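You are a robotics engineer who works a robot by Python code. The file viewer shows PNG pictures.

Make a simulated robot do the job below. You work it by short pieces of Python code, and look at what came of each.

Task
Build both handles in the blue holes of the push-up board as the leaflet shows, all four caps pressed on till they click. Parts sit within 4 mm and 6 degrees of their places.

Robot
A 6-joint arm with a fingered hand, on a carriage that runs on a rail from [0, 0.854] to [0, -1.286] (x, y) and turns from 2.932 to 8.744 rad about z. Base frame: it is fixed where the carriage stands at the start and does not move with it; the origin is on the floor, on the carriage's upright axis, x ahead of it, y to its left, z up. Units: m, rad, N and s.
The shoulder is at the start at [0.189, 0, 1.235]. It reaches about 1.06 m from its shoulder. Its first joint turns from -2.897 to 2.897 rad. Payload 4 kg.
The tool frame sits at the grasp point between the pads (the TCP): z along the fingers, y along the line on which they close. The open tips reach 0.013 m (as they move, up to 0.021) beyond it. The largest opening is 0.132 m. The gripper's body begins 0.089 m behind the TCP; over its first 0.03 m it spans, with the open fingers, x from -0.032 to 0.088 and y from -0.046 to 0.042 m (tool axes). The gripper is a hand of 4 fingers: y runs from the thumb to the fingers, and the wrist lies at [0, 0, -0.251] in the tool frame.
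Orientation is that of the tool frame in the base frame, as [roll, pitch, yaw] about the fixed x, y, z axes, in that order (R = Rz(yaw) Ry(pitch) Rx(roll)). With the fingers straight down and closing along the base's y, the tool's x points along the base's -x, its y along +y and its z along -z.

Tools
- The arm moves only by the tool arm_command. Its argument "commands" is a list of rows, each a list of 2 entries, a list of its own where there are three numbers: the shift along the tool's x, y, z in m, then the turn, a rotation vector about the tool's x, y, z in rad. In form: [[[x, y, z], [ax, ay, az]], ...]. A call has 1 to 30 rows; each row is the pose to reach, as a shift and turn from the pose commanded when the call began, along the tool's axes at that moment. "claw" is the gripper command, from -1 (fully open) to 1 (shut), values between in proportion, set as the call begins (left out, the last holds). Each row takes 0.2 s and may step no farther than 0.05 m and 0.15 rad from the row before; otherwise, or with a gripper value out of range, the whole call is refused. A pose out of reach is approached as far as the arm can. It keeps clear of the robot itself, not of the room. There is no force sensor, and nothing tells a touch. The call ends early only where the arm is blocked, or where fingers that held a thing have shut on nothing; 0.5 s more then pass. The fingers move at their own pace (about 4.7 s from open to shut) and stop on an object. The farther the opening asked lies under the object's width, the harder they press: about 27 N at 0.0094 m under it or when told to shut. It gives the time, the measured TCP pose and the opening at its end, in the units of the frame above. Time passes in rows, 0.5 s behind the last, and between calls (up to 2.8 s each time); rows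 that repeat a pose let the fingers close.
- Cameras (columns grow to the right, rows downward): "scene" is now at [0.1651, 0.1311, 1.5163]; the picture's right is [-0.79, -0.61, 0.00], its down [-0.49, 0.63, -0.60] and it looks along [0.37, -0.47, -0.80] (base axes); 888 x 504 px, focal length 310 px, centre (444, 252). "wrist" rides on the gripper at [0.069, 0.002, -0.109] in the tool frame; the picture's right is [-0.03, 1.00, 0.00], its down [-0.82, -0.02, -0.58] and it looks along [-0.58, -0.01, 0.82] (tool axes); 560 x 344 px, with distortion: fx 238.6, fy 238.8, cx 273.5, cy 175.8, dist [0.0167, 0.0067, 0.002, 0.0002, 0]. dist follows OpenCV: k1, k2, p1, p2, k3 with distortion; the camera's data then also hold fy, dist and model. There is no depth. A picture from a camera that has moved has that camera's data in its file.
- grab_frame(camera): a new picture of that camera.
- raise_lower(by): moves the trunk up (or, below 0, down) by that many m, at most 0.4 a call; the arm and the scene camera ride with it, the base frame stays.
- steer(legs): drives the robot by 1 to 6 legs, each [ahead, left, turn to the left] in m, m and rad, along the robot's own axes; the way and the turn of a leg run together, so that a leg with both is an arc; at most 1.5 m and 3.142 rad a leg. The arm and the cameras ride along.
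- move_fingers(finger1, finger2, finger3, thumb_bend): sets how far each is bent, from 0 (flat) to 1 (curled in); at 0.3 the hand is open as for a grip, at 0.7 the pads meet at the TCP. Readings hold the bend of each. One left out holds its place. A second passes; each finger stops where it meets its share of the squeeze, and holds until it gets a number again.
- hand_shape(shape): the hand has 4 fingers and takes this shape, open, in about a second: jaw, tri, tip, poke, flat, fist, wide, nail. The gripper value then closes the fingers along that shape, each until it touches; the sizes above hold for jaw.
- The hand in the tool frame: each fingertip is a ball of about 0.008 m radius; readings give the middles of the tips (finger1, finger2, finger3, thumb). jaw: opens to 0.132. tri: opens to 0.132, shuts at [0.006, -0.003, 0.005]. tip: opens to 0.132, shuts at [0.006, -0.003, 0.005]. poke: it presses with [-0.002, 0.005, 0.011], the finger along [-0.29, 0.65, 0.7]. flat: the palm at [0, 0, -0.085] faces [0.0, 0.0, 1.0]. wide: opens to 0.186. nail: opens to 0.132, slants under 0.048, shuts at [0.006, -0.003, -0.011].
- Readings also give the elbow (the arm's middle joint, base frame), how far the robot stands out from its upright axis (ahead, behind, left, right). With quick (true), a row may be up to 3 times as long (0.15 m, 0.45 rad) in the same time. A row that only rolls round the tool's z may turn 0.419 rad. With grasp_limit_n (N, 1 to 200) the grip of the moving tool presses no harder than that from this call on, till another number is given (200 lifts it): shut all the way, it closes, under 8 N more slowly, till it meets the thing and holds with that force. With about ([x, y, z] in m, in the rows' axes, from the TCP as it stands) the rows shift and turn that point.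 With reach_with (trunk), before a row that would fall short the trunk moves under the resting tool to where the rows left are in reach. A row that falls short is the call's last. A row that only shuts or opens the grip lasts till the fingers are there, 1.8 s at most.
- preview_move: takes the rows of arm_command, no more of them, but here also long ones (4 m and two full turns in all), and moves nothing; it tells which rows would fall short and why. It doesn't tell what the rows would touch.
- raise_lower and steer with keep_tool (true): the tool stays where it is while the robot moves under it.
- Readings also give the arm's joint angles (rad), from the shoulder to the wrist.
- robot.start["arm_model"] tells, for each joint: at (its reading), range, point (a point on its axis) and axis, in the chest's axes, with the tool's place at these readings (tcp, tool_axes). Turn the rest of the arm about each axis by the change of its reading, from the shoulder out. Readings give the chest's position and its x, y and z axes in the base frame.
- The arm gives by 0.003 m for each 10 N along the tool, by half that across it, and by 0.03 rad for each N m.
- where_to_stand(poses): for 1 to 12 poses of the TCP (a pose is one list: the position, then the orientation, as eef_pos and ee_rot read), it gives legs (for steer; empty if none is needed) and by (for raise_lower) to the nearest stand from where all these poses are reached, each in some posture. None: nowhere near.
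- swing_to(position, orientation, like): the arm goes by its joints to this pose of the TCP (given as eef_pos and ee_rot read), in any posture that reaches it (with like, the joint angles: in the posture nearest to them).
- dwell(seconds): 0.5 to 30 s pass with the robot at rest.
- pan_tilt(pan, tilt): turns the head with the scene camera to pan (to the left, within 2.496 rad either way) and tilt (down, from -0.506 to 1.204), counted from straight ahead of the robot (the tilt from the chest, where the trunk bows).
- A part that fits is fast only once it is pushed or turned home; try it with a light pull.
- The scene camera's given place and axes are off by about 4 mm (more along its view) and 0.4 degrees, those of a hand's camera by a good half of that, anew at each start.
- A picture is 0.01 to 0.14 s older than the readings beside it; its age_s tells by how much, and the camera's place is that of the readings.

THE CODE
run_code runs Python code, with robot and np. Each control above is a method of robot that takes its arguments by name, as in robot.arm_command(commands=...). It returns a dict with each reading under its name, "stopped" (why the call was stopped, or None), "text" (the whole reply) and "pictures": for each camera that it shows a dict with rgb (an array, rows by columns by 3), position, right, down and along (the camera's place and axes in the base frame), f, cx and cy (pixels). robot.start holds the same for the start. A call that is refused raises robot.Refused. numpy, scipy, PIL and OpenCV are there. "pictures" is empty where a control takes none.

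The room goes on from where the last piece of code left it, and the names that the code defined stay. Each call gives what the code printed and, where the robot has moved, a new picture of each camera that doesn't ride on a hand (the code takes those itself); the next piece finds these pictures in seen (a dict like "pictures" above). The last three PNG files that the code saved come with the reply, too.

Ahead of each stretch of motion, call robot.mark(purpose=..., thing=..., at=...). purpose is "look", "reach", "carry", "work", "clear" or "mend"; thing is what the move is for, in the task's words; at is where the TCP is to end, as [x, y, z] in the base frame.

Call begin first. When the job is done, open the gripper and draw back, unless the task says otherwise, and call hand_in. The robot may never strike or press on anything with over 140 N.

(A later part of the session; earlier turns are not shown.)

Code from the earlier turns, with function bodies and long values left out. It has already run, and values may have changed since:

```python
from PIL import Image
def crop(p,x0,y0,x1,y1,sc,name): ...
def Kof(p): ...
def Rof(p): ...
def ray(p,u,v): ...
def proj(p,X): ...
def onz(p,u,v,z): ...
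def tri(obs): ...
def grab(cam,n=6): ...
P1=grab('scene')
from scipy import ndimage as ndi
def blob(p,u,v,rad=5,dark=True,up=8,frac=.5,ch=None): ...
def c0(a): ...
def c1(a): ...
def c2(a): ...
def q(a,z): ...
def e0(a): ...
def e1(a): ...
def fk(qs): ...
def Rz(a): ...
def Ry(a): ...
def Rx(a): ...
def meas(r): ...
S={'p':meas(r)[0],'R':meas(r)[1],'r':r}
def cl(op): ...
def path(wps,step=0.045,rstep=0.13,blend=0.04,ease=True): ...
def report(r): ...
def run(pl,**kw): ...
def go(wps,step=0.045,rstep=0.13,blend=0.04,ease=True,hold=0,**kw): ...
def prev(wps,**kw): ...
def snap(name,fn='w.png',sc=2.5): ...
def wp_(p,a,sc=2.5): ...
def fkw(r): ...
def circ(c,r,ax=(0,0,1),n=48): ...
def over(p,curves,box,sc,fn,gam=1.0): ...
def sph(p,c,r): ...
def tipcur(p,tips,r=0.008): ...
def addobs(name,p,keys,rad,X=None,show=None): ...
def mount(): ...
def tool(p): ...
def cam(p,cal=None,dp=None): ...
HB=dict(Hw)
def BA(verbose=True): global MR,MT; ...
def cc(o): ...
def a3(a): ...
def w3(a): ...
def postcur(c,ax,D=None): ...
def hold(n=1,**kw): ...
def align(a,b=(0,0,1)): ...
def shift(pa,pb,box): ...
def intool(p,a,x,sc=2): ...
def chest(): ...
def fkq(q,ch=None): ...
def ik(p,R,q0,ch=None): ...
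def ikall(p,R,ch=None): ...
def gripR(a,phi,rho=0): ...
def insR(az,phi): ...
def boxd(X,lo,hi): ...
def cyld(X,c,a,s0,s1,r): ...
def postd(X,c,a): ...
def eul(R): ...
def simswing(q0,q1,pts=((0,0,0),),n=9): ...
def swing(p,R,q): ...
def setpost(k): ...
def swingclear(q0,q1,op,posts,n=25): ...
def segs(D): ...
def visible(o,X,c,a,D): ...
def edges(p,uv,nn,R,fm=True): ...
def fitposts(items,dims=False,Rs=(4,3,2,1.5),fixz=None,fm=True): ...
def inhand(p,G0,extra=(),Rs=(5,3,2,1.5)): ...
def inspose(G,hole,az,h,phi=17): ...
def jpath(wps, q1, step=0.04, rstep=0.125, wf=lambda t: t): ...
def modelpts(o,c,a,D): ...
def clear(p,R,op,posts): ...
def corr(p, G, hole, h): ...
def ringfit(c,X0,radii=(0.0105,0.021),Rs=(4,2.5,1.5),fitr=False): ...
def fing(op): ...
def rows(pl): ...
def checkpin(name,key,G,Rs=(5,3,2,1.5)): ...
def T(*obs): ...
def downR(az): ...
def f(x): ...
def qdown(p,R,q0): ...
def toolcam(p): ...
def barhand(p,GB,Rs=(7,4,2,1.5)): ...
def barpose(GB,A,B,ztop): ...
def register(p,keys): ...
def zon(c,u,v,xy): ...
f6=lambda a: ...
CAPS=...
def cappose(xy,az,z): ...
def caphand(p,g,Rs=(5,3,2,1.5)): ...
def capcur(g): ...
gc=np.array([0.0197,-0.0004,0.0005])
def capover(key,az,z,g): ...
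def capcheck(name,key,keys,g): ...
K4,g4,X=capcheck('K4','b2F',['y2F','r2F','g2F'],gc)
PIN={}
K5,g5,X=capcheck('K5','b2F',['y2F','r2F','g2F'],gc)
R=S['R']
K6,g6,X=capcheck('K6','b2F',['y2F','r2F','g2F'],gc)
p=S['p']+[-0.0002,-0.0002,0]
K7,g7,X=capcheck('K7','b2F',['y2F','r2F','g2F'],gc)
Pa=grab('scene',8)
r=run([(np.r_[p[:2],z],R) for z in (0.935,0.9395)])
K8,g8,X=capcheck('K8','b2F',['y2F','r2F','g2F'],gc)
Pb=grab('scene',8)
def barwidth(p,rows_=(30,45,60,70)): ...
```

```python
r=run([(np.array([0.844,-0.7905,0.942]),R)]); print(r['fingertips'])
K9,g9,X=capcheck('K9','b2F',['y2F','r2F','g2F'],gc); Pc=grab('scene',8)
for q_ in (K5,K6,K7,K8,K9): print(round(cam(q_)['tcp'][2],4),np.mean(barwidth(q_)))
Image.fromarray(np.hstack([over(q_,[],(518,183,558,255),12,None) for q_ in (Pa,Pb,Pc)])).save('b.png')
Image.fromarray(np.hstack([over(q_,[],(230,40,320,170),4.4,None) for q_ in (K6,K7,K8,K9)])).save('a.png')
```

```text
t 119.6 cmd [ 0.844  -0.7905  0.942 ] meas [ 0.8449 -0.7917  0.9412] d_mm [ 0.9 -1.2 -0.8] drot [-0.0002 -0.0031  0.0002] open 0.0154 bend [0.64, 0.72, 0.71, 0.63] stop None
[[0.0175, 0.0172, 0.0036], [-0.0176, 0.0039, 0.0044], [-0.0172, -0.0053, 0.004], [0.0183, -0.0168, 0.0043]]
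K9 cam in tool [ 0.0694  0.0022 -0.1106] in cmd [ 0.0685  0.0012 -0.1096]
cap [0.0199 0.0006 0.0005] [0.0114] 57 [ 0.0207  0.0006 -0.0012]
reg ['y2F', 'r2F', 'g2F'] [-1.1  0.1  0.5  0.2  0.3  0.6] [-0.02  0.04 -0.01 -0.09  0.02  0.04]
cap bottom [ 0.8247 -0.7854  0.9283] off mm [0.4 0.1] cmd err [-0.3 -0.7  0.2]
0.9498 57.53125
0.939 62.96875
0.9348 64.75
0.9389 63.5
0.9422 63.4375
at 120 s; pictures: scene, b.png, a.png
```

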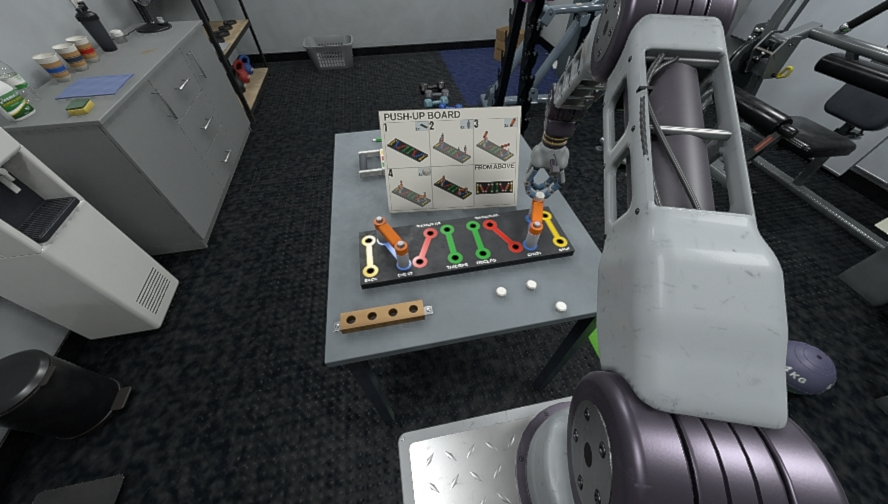

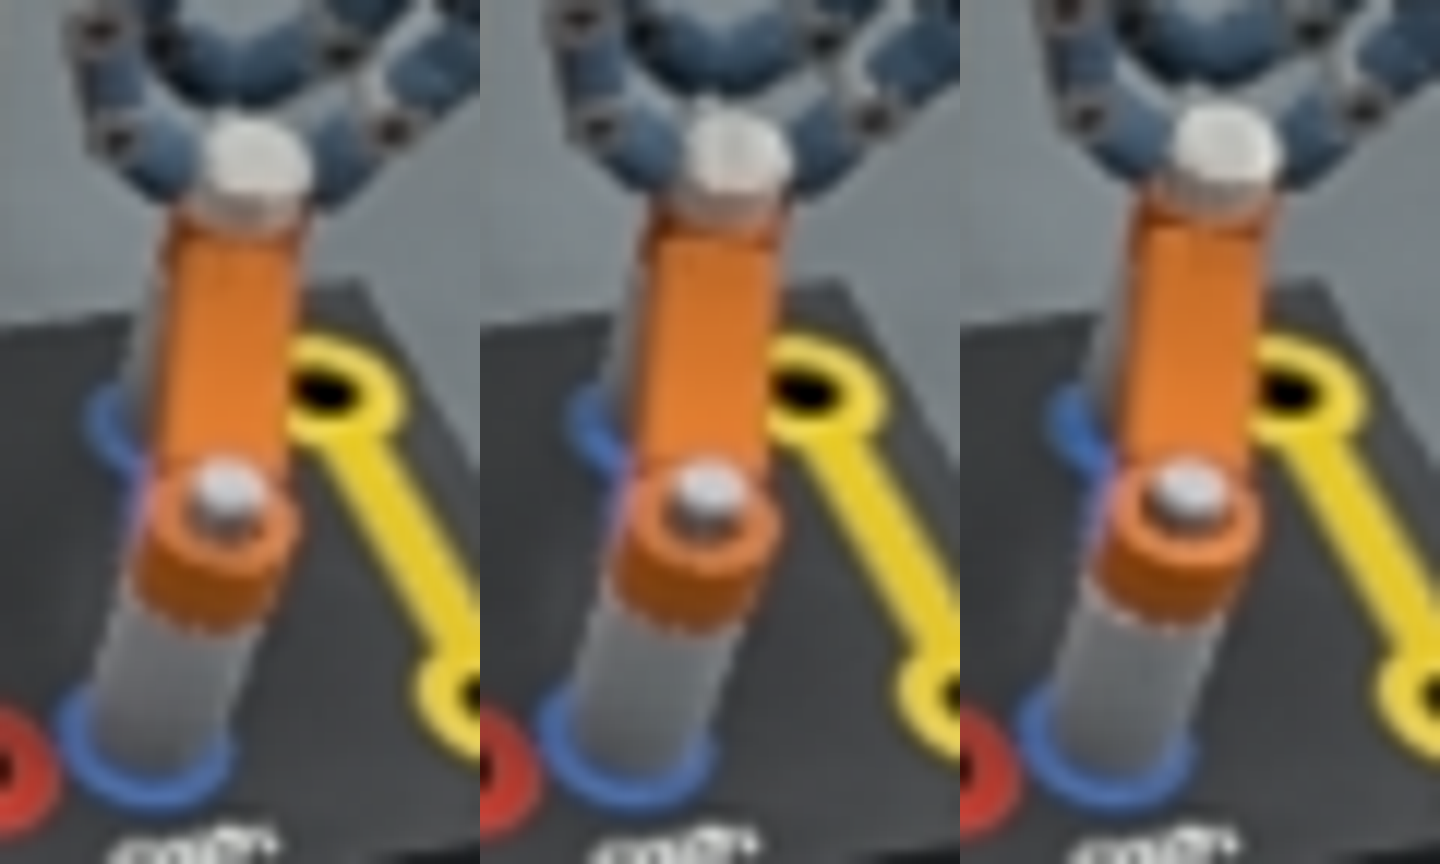

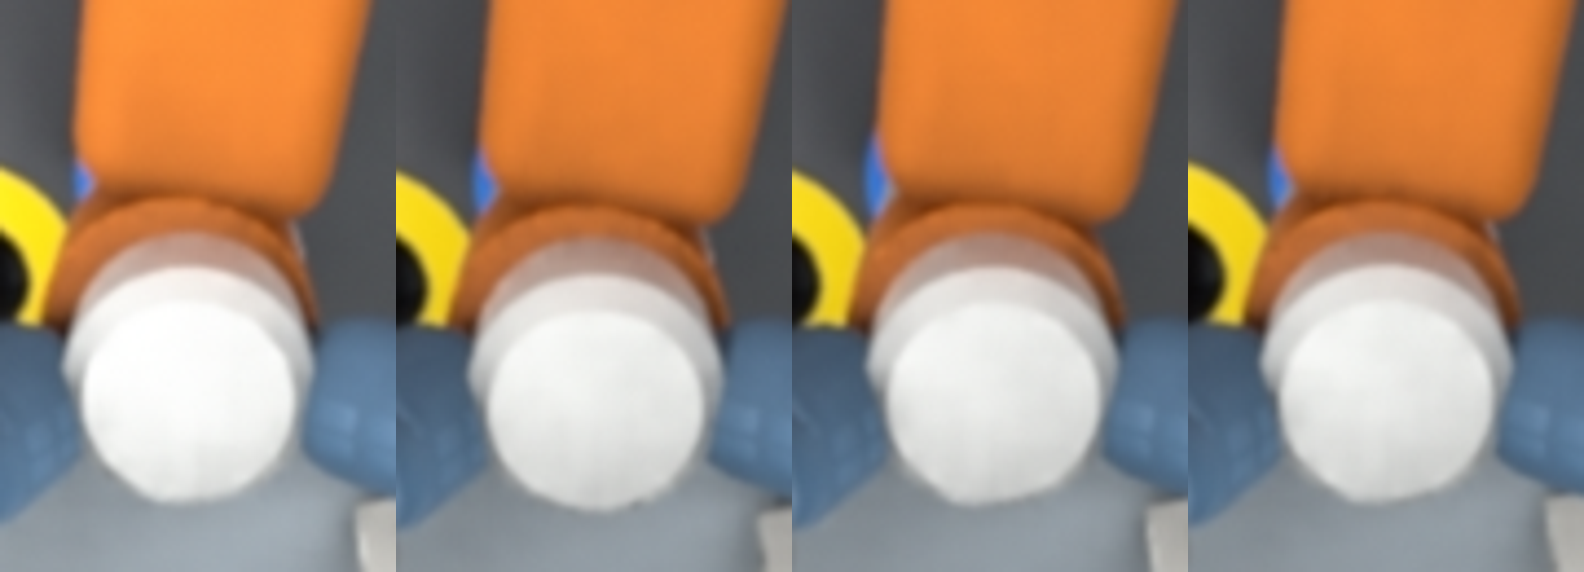

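```python
def seat_release(xy,zs,dirn):
    R=S['R']
    robot.mark(purpose='work',thing='press the capped post back down',at=[float(xy[0]),float(xy[1]),zs])
    run([(np.r_[xy,z],R) for z in (zs,zs-0.005)])
    robot.mark(purpose='clear',thing='cap',at=[float(xy[0]),float(xy[1]),0.975])
    return run([(np.r_[xy,zs-0.001],R)]*5+[(np.r_[xy,zs+.006],R),(np.r_[xy,zs+.022],R),(np.r_[xy+np.array(dirn)*.006,zs+.04],R)],claw=cl(0.037))
def tocap(n,az,via,name):
    pc_,Rc_=cappose(CAPS[n],az,0.868)
    pl=path([(via,None),(pc_+[0.012,0,0.075],Rc_),(pc_,Rc_)],blend=.04)
    cs=[min(min(v) for v in clear(p,R,.037,{k:setpost(k) for k in ('b2N','b2F','bN','bF')}).values()) for p,R in pl]; print(cs)
    t=robot.preview_move(commands=rows(pl))['text']; assert t.startswith('every') and min(cs)>15,t
    robot.mark(purpose='reach',thing='cap',at=[float(pc_[0]),float(pc_[1]),0.835])
    r=run(pl); print(r['joint angles']); p=snap(name,None); c=cam(p); f_=ringfit(c,np.r_[CAPS[n][:2],0.8338],(0.0113,),fitr=True); print(f_)
    over(c,[circ(f_[0],f_[1][0])],(100,0,450,250),3.2,'a.png'); return f_[0]
r=seat_release(np.array([0.8443,-0.7903]),0.9365,(-1,0))
K10=snap('K10',None); crop(K10,130,0,430,250,3.5,'b.png')
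X=tocap(3,180,[0.76,-0.775,0.995],'M1')
```

```text
t 120.4 cmd [ 0.8443 -0.7903  0.9315] meas [ 0.8452 -0.7914  0.9358] d_mm [ 0.9 -1.1  4.3] drot [ 0.0003 -0.0011  0.0002] open 0.0153 bend [0.64, 0.72, 0.71, 0.63] stop None
t 122.5 cmd [ 0.8383 -0.7903  0.9765] meas [ 0.8385 -0.7905  0.9761] d_mm [ 0.2 -0.2 -0.4] drot [-0.0013 -0.0027  0.0002] open 0.0362 bend [0.59, 0.59, 0.59, 0.59] stop None
K10 cam in tool [ 0.0688  0.0015 -0.1108] in cmd [ 0.0689  0.0014 -0.1102]
[40.4, 47.2, 44.5, 35.7, 39.5, 73.2, 110.8, 84.7, 51.6, 34.2]
t 125.0 cmd [ 0.5446 -0.7491  0.868 ] meas [ 0.5425 -0.7491  0.8665] d_mm [-2.1  0.  -1.5] drot [ 0.0026 -0.001  -0.0016] open 0.036 bend [0.59, 0.59, 0.59, 0.59] stop None
[0.501, 0.833, 0.0, 2.244, 0.028, 0.068, -2.103]
M1 cam in tool [ 0.0676  0.0021 -0.111 ] in cmd [ 0.0698  0.0019 -0.1094]
(array([ 0.5282, -0.7479,  0.8338]), array([0.0119]), 33)
at 125 s; pictures: scene, b.png, a.png
```

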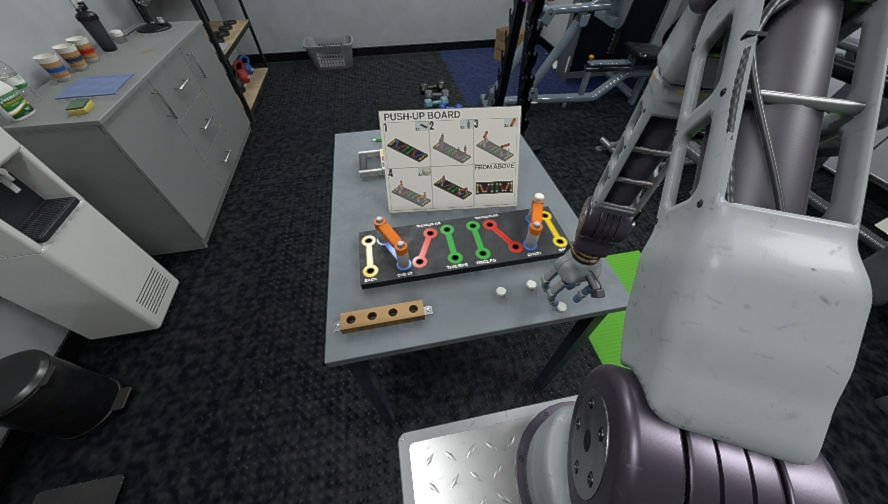

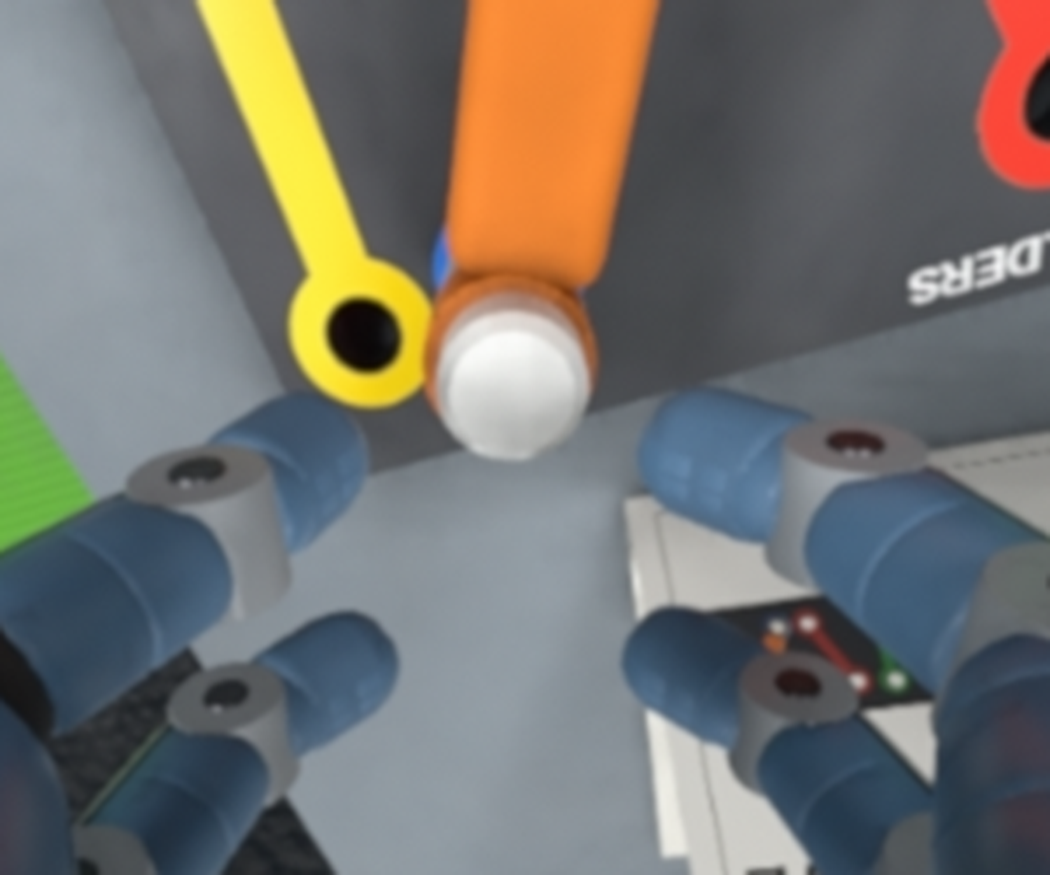

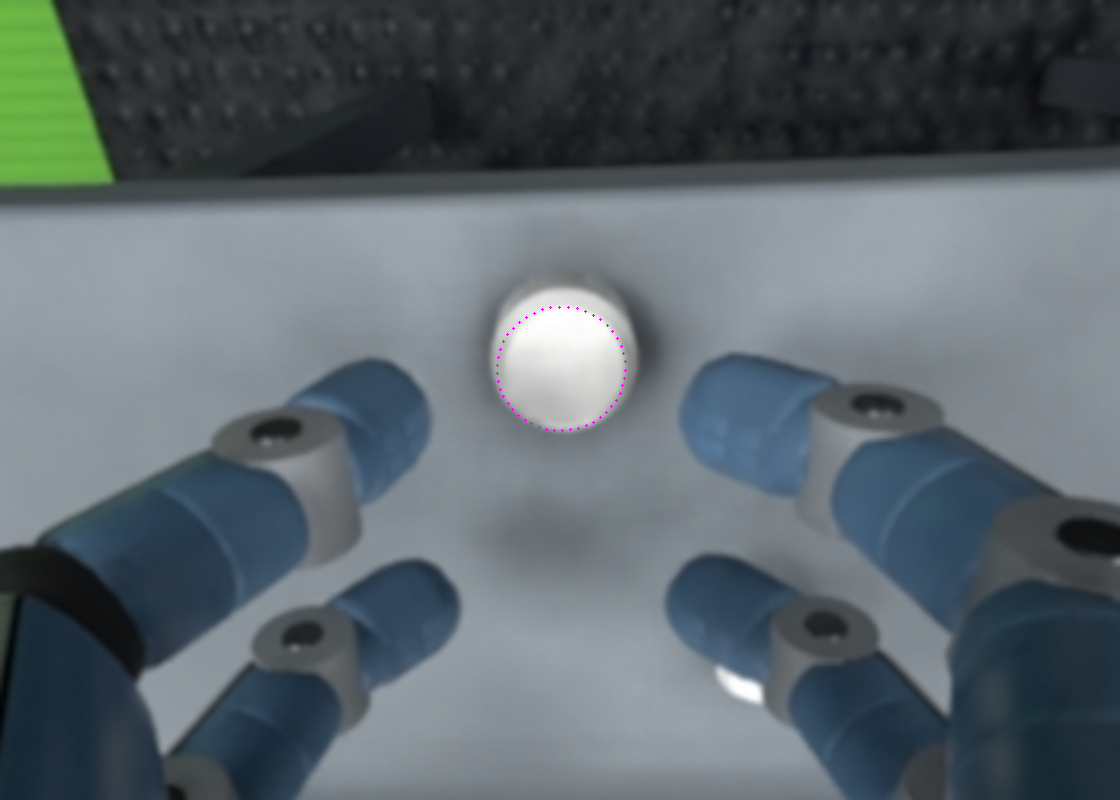

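```python
def pinch(X,az,name):
    pg,Rg=cappose(X,az,0.8347); r=go([(pg,Rg)],step=0.018); p=snap(name+'a',None); g,_=caphand(p,np.array([0.018,0.0005,0.0005]))
    ims=[over(toolcam(p),capcur(g)[:1],(200,70,350,220),5,None)]; g2=None
    if abs(g[0]-0.0185)<0.0016 and abs(g[1])<0.003:
        r=hold(1,claw=1,grasp_limit_n=14); print(r['fingertips']); p=snap(name+'b',None); g2,_=caphand(p,g); ims.append(over(toolcam(p),capcur(g2)[:1],(200,70,350,220),5,None))
    Image.fromarray(np.hstack(ims)).save('a.png'); print(r['joint angles']); return g,g2
g,gc=pinch(X,180,'M2')
```

```text
t 126.0 cmd [ 0.5462 -0.7484  0.8347] meas [ 0.5459 -0.7485  0.835 ] d_mm [-0.3 -0.1  0.3] drot [ 0.0006  0.001  -0.0026] open 0.0363 bend [0.59, 0.59, 0.59, 0.59] stop None
M2a cam in tool [ 0.068   0.0022 -0.1086] in cmd [ 0.0682  0.0022 -0.109 ]
cap [0.0186 0.0016 0.0005] [0.0114] 30 [ 0.0196  0.0016 -0.0015]
t 128.2 cmd [ 0.5462 -0.7484  0.8347] meas [ 0.5458 -0.7483  0.8351] d_mm [-0.4  0.1  0.4] drot [ 0.0006  0.001  -0.0016] open 0.0128 bend [0.63, 0.71, 0.72, 0.64] stop None
[[0.0182, 0.0202, 0.0045], [-0.0177, 0.0061, 0.0049], [-0.0181, -0.004, 0.0052], [0.0184, -0.0161, 0.0044]]
M2b cam in tool [ 0.068   0.0022 -0.1086] in cmd [ 0.0683  0.0023 -0.1091]
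cap [0.0179 0.0024 0.0005] [0.0115] 42 [ 0.0193  0.0024 -0.0025]
[0.497, 0.915, 0.0, 2.208, 0.051, 0.021, -2.121]
at 128 s; pictures: scene, a.png
```

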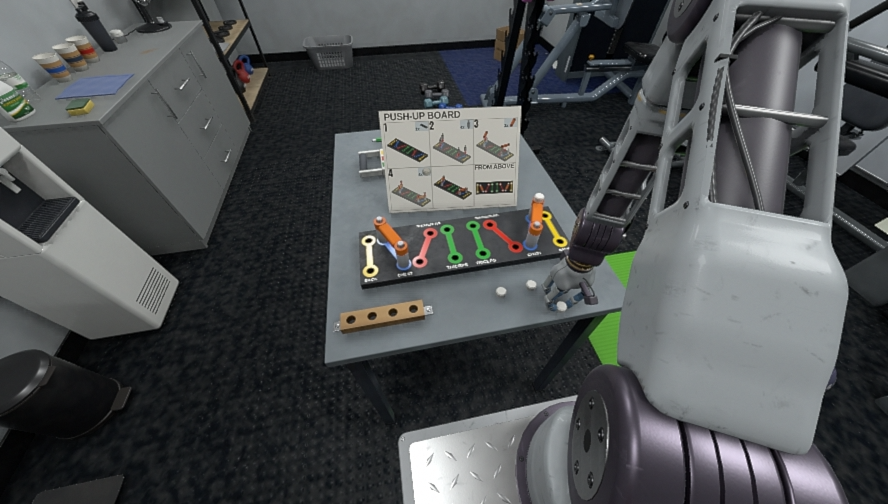

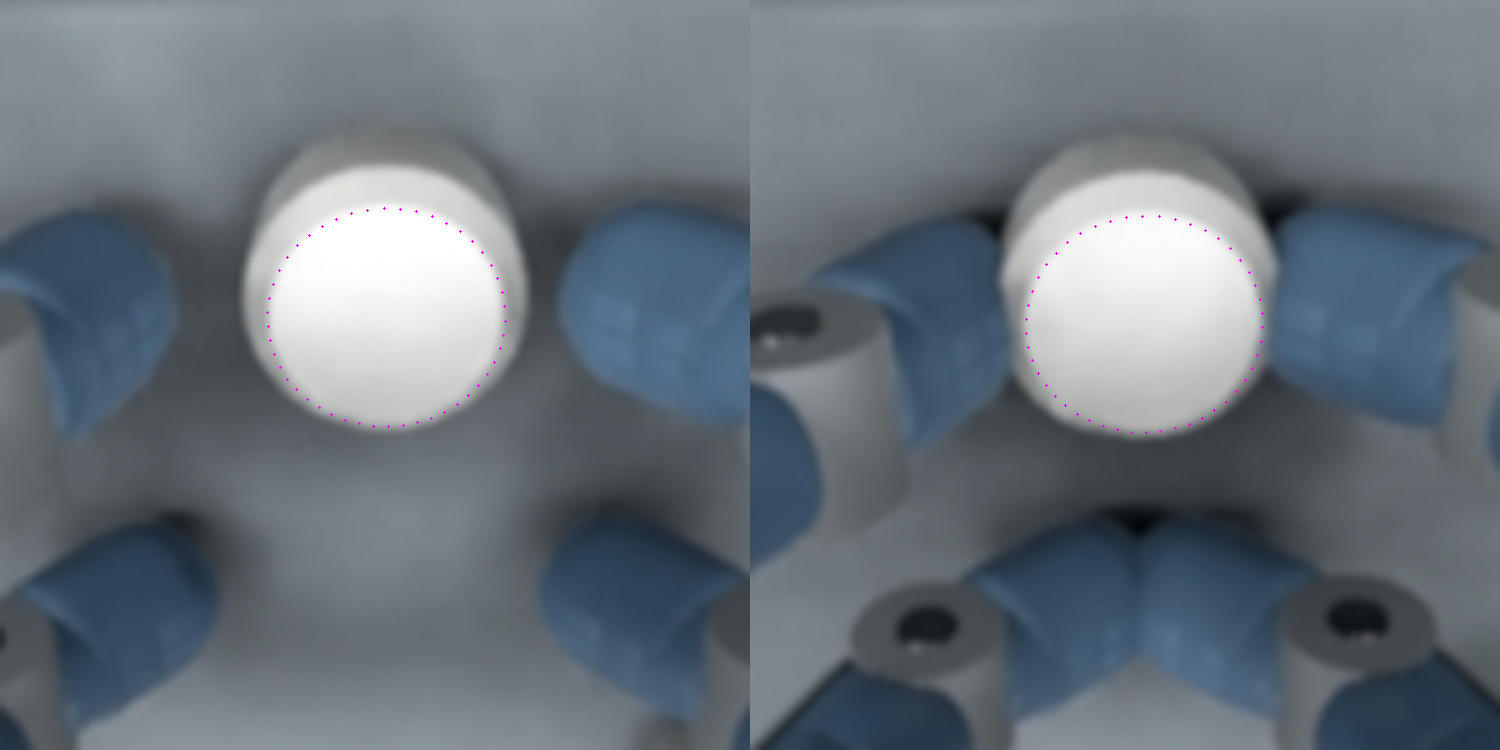

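```python
def capover(key,az,z,g): R=downR(az); return np.r_[PIN[key][:2],z]-R@[g[0]+0.0003,g[1],0],R
pt,Rt=capover('b2N',200,0.954,gc)
robot.mark(purpose='carry',thing='cap onto the near right post',at=[float(pt[0]),float(pt[1]),0.936])
r=go([(S['p']+[0.015,0.0,0.085],None),([0.65,-0.742,0.98],downR(192)),(pt+[-.008,0,0.028],Rt),(pt,Rt)],step=0.04,blend=.025); print(r['fingertips'])
KEYS=['y2N','y2F','r2N','r2F','g2N','g2F']
M3,gc,X=capcheck('M3','b2N',KEYS,gc); print((X-PIN['b2N'])*1e3)
```

```text
t 130.7 cmd [ 0.7429 -0.7354  0.954 ] meas [ 0.7423 -0.7369  0.9539] d_mm [-0.6 -1.5 -0.1] drot [ 0.0028 -0.0001 -0.0035] open 0.0113 bend [0.63, 0.71, 0.72, 0.65] stop None
[[0.0182, 0.0202, 0.0045], [-0.0179, 0.0068, 0.005], [-0.0181, -0.004, 0.0052], [0.0184, -0.0161, 0.0044]]
M3 cam in tool [ 0.0686 -0.0006 -0.1096] in cmd [ 0.0698 -0.0019 -0.1094]
cap [0.0181 0.0022 0.0005] [0.0114] 32 [ 0.0189  0.0022 -0.0013]
reg ['y2N', 'y2F', 'r2N', 'r2F', 'g2N', 'g2F'] [-0.7  0.5  1.1  0.2  0.4  0. ] [-0.15 -0.01  0.07 -0.05  0.21 -0.02 -0.02  0.08 -0.1   0.04  0.08 -0.03]
cap bottom [ 0.7245 -0.7413  0.9412] off mm [-0.4 -2.6] cmd err [-0.7 -1.9  1. ]
[-0.4923 -1.9556  8.3664]
at 131 s; pictures: scene, a.png
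```

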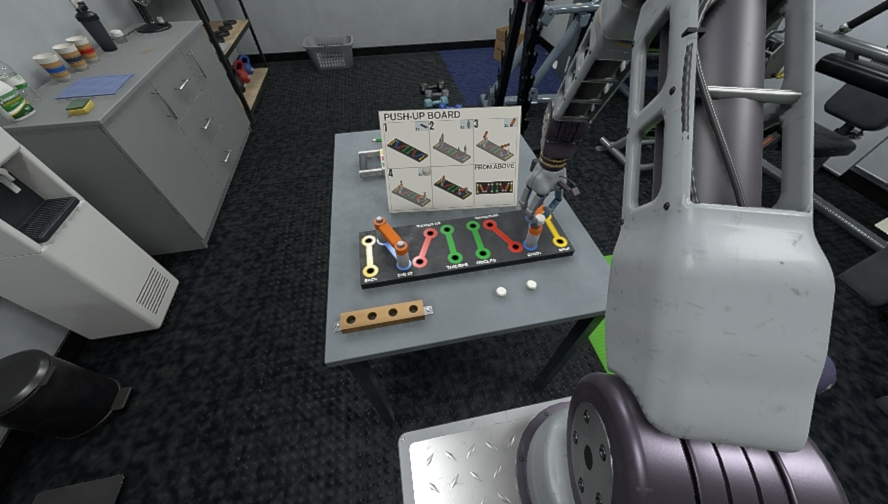

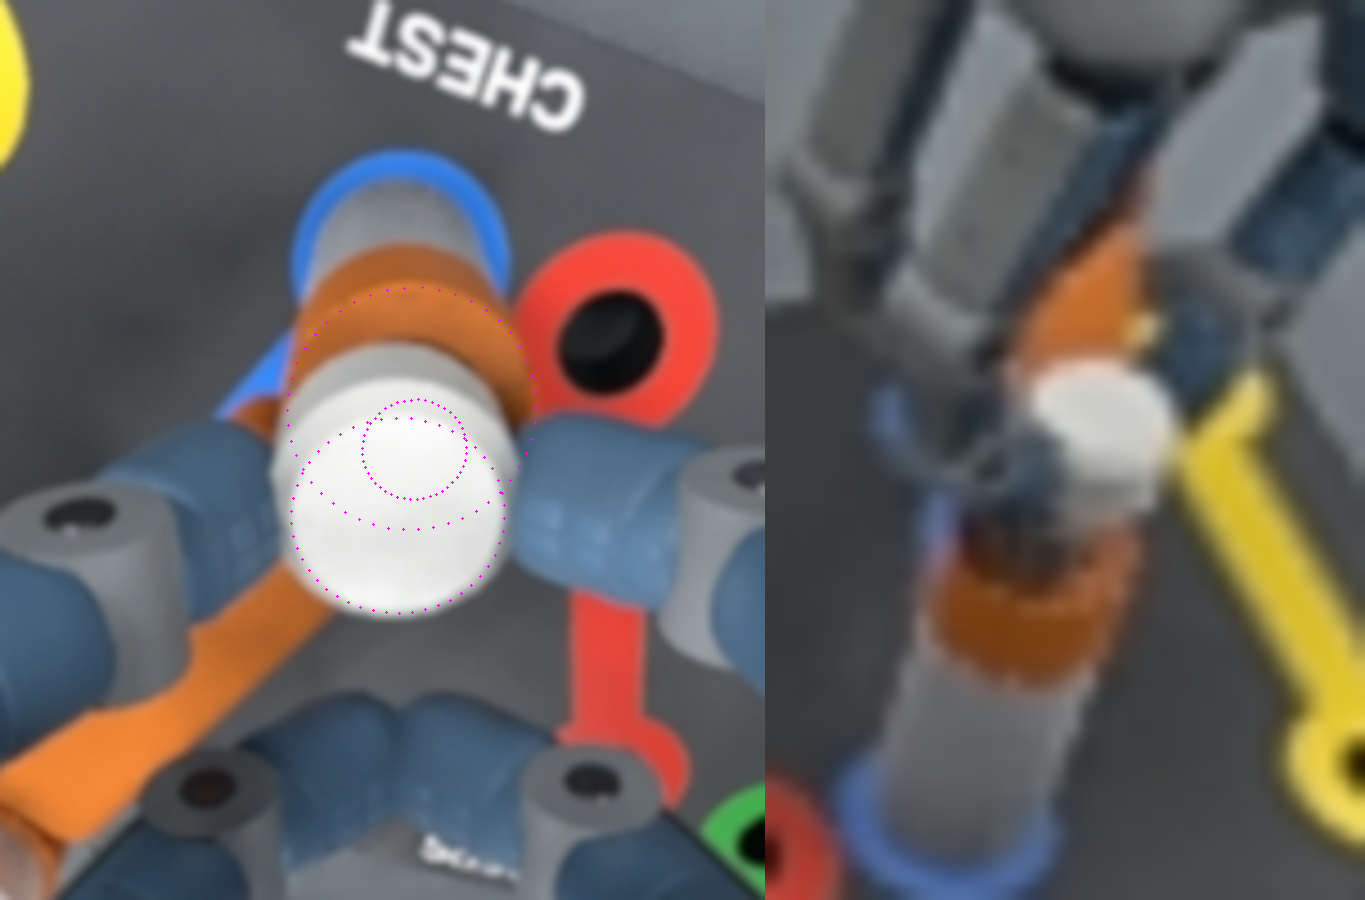

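```python
def capon(key,KEYS,gc,d,name):
    xy=S['p'][:2]+d; R=S['R']
    r=run([(np.r_[xy,z],R) for z in (0.951,0.947,0.943,0.939)])
    p,g,X=capcheck(name+'a',key,KEYS,gc); print((X-PIN[key])*1e3)
    if np.linalg.norm(g-gc)<0.0012 and X[2]<0.9275:
        robot.mark(purpose='work',thing='press the cap till it clicks',at=[float(xy[0]),float(xy[1]),0.935])
        xy=xy+np.clip((PIN[key]-X)[:2]*0.5,-.0006,.0006)
        r=run([(np.r_[xy,z],R) for z in (0.9365,0.9335,0.9305,0.9275,0.9275)],claw=1,grasp_limit_n=27); print(r['fingertips'])
        p2,g,X=capcheck(name+'b',key,KEYS,gc); return p,p2
    return p,None
M4,M5=capon('b2N',KEYS,gc,np.array([0.0003,0.0018]),'M4')
```

```text
t 131.7 cmd [ 0.7432 -0.7336  0.939 ] meas [ 0.7435 -0.7339  0.9392] d_mm [ 0.3 -0.3  0.2] drot [ 0.0028 -0.0001 -0.0035] open 0.0113 bend [0.63, 0.71, 0.72, 0.65] stop None
M4a cam in tool [ 0.0697  0.0013 -0.11  ] in cmd [ 0.0696  0.0008 -0.1101]
cap [0.0182 0.0021 0.0005] [0.0113] 28 [ 0.0187  0.0021 -0.0006]
reg ['y2N', 'y2F', 'r2N', 'g2N', 'g2F'] [-0.4 -0.6  0.4 -0.5  1.1  0. ] [-0.23 -0.05  0.1  -0.09  0.09  0.08 -0.15  0.18  0.31 -0.16]
cap bottom [ 0.7249 -0.7388  0.9259] off mm [ 0.1 -0.1] cmd err [-0.4 -1.1  0.7]
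[-0.0143  0.5782 -6.8762]
t 132.8 cmd [ 0.7432 -0.7339  0.9275] meas [ 0.744  -0.7351  0.9366] d_mm [ 0.8 -1.2  9.1] drot [-0.0037 -0.0003 -0.0025] open 0.0128 bend [0.63, 0.71, 0.72, 0.64] stop None
[[0.0176, 0.021, 0.0049], [-0.018, 0.0067, 0.0033], [-0.0176, -0.0031, 0.0057], [0.0177, -0.0151, 0.0041]]
M4b cam in tool [ 0.0689  0.0012 -0.1072] in cmd [ 0.0684  0.0003 -0.1164]
cap [0.0173 0.0031 0.0005] [0.0116] 31 [ 0.0189  0.0031 -0.0028]
reg ['y2N', 'y2F', 'r2N', 'g2N', 'g2F'] [-0.5 -0.3  0.8 -1.1  0.9 -1.5] [-0.13 -0.06 -0.03 -0.04  0.24  0.08 -0.18  0.24  0.2  -0.26]
cap bottom [ 0.7264 -0.7385  0.9224] off mm [1.5 0.2] cmd err [ 0.5 -1.6  8.7]
at 133 s; pictures: scene, a.png
```

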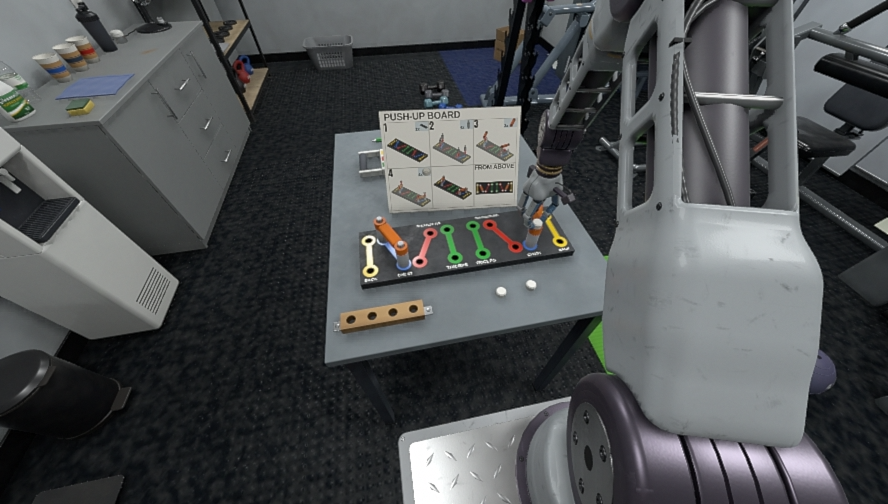

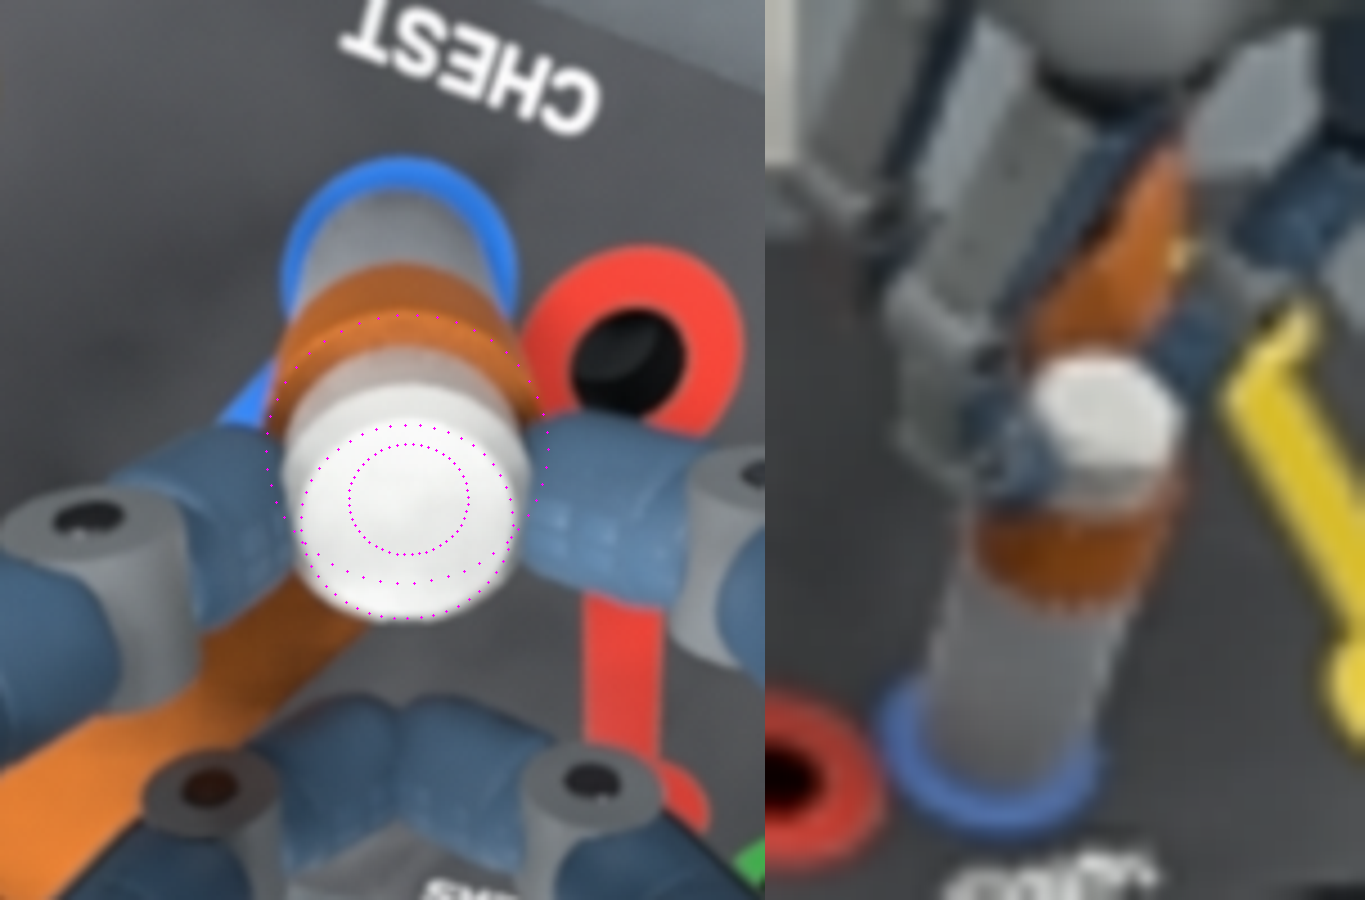

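```python
def pulltest(key,KEYS,gc,name,refs):
    Pa=grab('scene',8); xy=S['p'][:2]
    robot.mark(purpose='work',thing='light pull on the cap',at=[float(xy[0]),float(xy[1]),0.942])
    r=run([(np.r_[xy,z],S['R']) for z in (0.935,0.939,0.9425)])
    p,g,X=capcheck(name,key,KEYS,gc); Pb=grab('scene',8); u,v=proj(cam(P1),np.r_[HB[key][:2],0.895])[0].astype(int)
    Image.fromarray(np.hstack([over(q_,[],(u-20,v-28,u+20,v+28),15,None) for q_ in (Pa,Pb)])).save('b.png')
    Image.fromarray(np.hstack([over(q_,[],(230,40,325,170),5.2,None) for q_ in list(refs)+[p]])).save('a.png'); return p
M6=pulltest('b2N',KEYS,gc,'M6',(M4,M5))
```

```text
t 133.8 cmd [ 0.7432 -0.7339  0.9425] meas [ 0.7428 -0.734   0.9422] d_mm [-0.4 -0.1 -0.3] drot [ 0.0038 -0.0029 -0.0025] open 0.0125 bend [0.63, 0.71, 0.72, 0.64] stop None
M6 cam in tool [ 0.0688  0.0016 -0.1095] in cmd [ 0.0697  0.0015 -0.1089]
cap [0.0173 0.0026 0.0005] [0.0116] 27 [ 0.0189  0.0026 -0.0027]
reg ['y2N', 'y2F', 'r2N', 'r2F', 'g2N', 'g2F'] [-0.4  0.   0.6 -0.4  1.  -0.8] [-0.15 -0.03  0.05 -0.05  0.25  0.06 -0.14 -0.02 -0.1   0.16  0.2  -0.13]
cap bottom [ 0.7254 -0.7371  0.9289] off mm [0.5 1.5] cmd err [-0.7  0.1  0.2]
at 134 s; pictures: scene, b.png, a.png
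```

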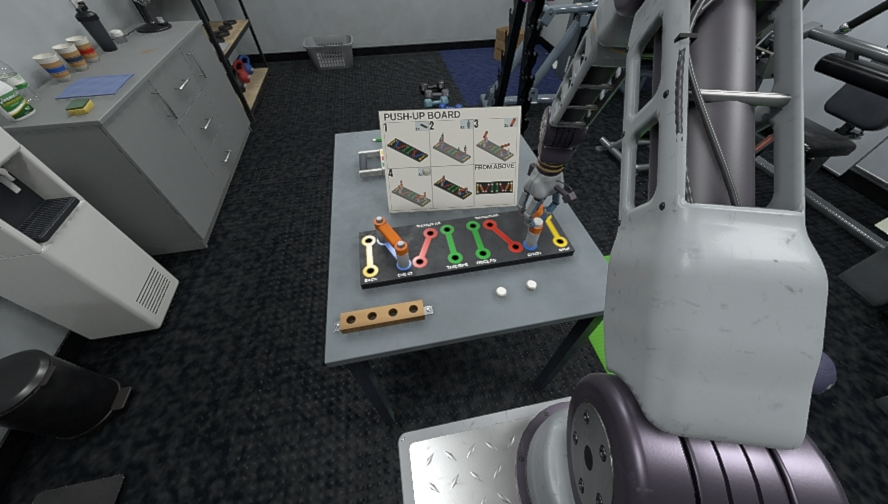

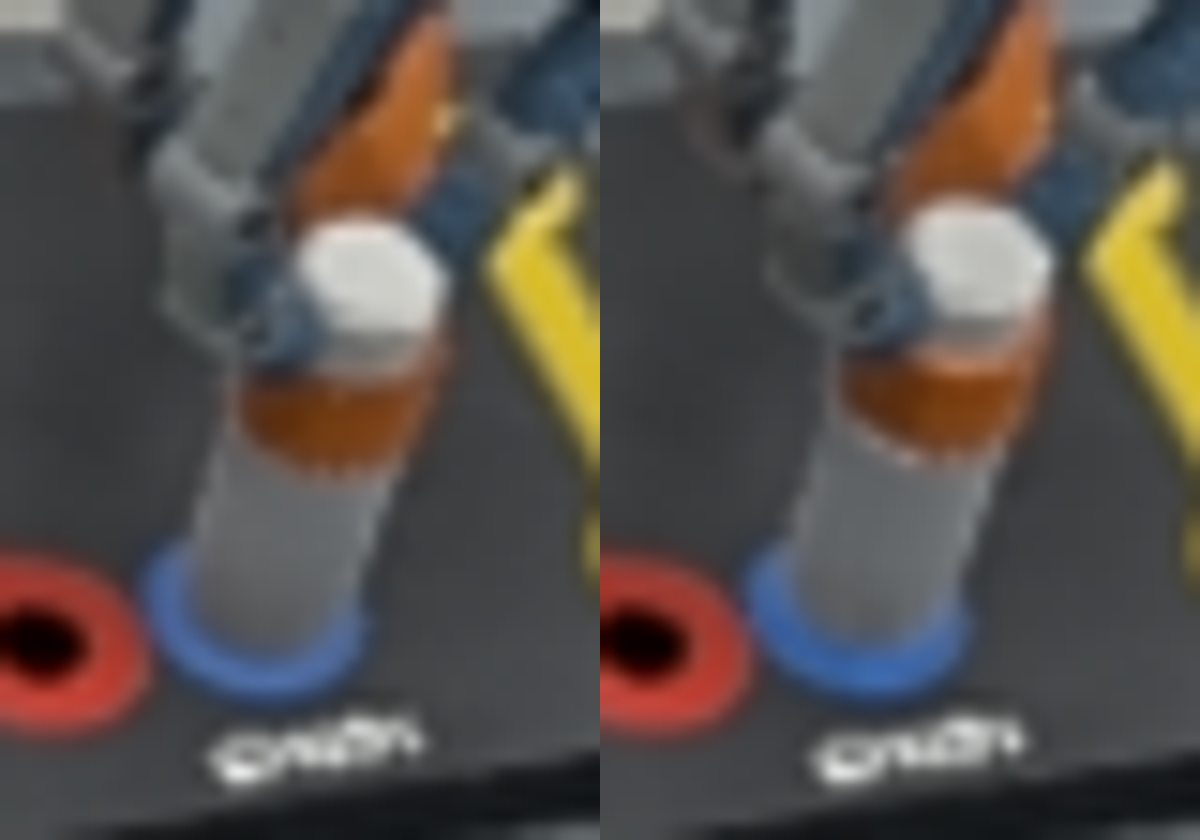

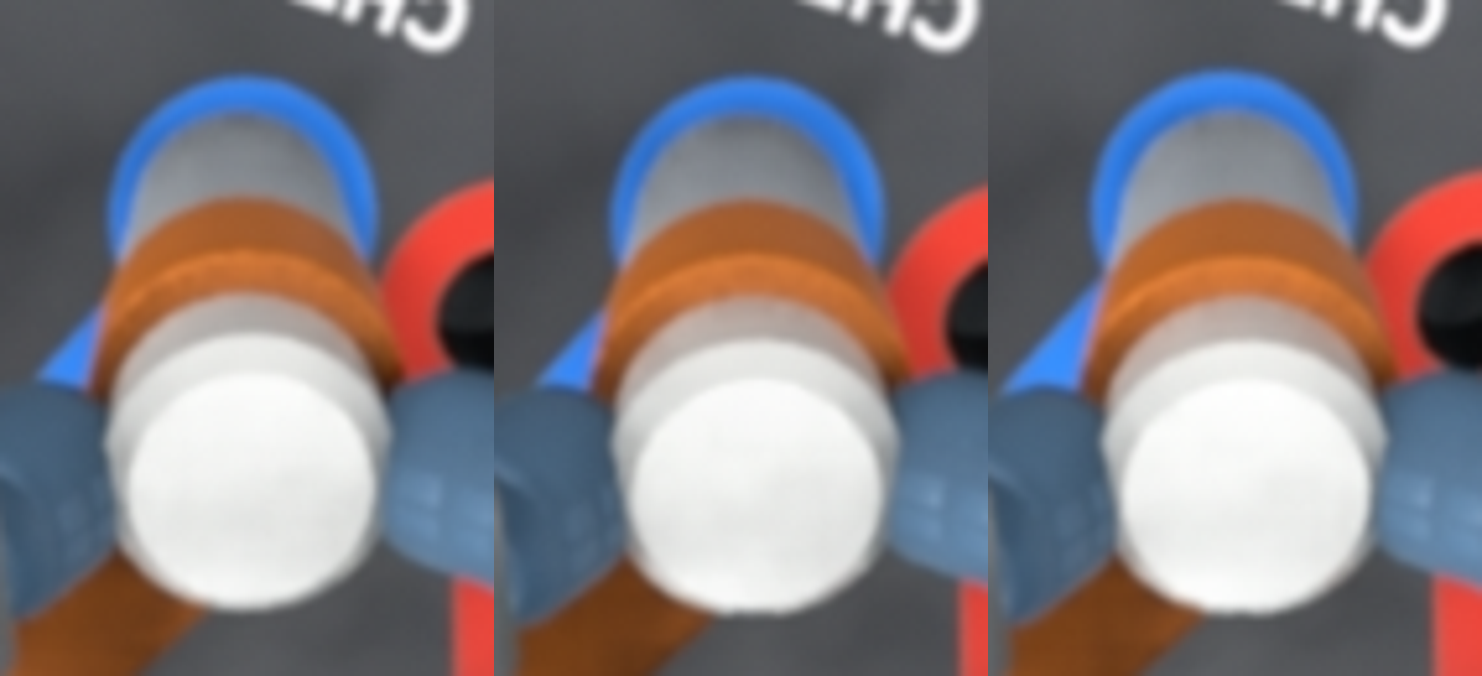

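```python
r=seat_release(np.array([0.7432,-0.7345]),0.937,(-1,0))
M7=snap('M7',None); c=register(M7,KEYS); crop(M7,100,0,430,280,3.3,'b.png')
for k in ('b2N','b2F'):
    f_=ringfit(c,np.r_[PIN[k][:2],0.936],(0.0113,),fitr=True); print(k,f_,zon(c,*proj(c,f_[0])[0],PIN[k]))
X=tocap(2,185,[0.69,-0.72,0.985],'N1')
```

```text
t 134.4 cmd [ 0.7432 -0.7345  0.932 ] meas [ 0.7431 -0.7352  0.9362] d_mm [-0.1 -0.7  4.2] drot [ 0.0022 -0.0013 -0.0025] open 0.0126 bend [0.63, 0.71, 0.72, 0.65] stop None
t 136.4 cmd [ 0.7372 -0.7345  0.977 ] meas [ 0.7373 -0.7349  0.9768] d_mm [ 0.1 -0.4 -0.2] drot [ 0.0029 -0.0032 -0.0025] open 0.0373 bend [0.58, 0.59, 0.59, 0.59] stop None
M7 cam in tool [ 0.0679  0.0028 -0.1102] in cmd [ 0.0684  0.0023 -0.1097]
reg ['y2N', 'y2F', 'r2N', 'r2F', 'g2N', 'g2F'] [-0.7 -0.2  0.6 -1.   1.7 -1.3] [-0.28 -0.06  0.08 -0.04  0.26  0.05  0.42  0.17  0.01  0.17 -2.26 -0.75]
b2N (array([ 0.7249, -0.738 ,  0.936 ]), array([0.0108]), 15) [ 0.7245 -0.7381  0.937 ]
b2F (array([ 0.8234, -0.7848,  0.936 ]), array([0.0085]), 14) [ 0.8248 -0.785   0.9347]
[37.9, 33.8, 33.3, 46.2, 53.8, 40.7, 34.0]
t 139.1 cmd [ 0.6204 -0.6974  0.868 ] meas [ 0.6211 -0.6975  0.8691] d_mm [ 0.7 -0.1  1.1] drot [-0.0008  0.0029 -0.0027] open 0.037 bend [0.59, 0.59, 0.59, 0.59] stop None
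[0.316, 0.857, 0.0, 2.098, -0.007, 0.19, -1.969]
N1 cam in tool [ 0.068   0.0031 -0.1084] in cmd [ 0.067   0.0031 -0.1097]
(array([ 0.6033, -0.6981,  0.8338]), array([0.0134]), 53)
at 139 s; pictures: scene, b.png, a.png
```

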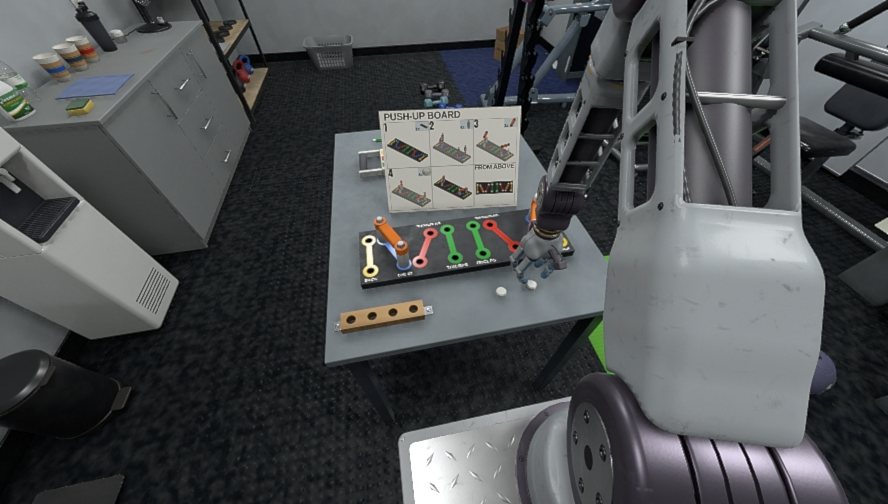

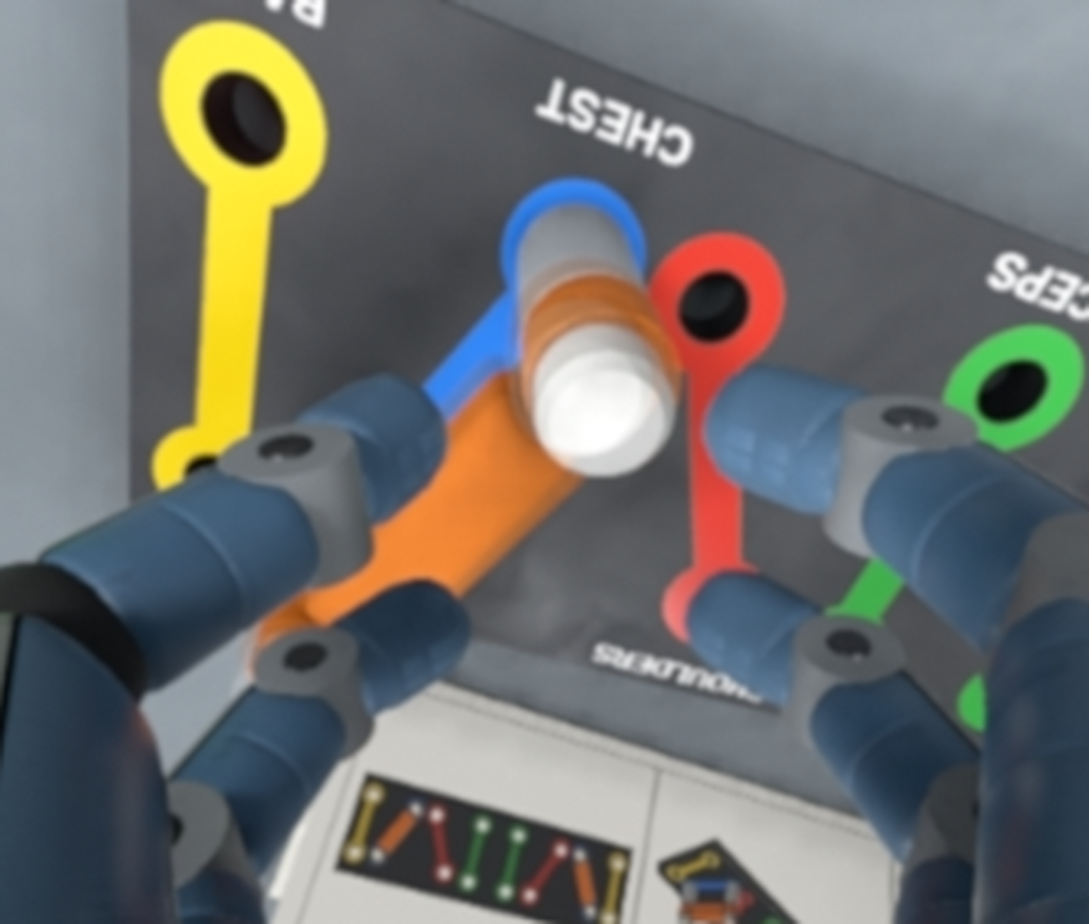

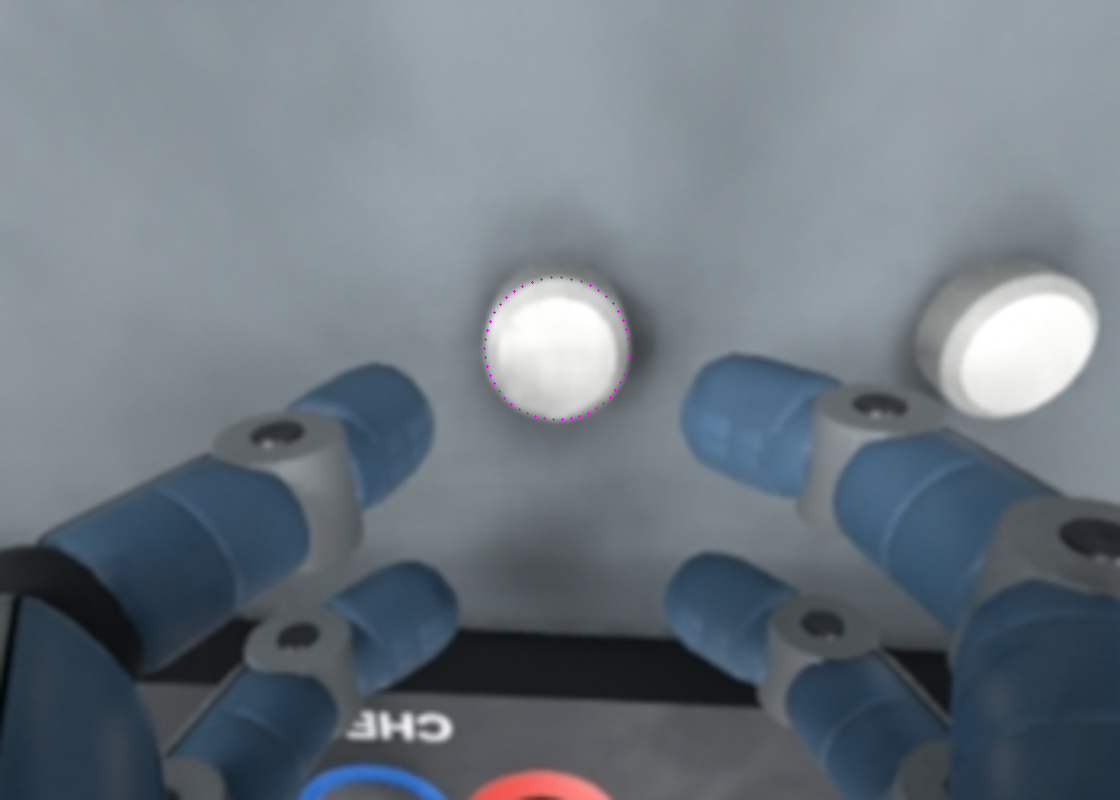

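```python
N1b=snap('N1b',None); c=cam(N1b)
over(c,postcur(*setpost('b2N'))[2:4]+postcur(*setpost('b2F'))[2:4]+[circ(np.r_[PIN[k][:2],0.921],.0163) for k in ('b2N','b2F')],(130,170,400,344),5,'a.png',.8)
over(M7,[],(230,40,330,160),8,'b.png');
```

```text
N1b cam in tool [ 0.068   0.0031 -0.1084] in cmd [ 0.067   0.0031 -0.1097]
at 139 s; pictures: a.png, b.png
```

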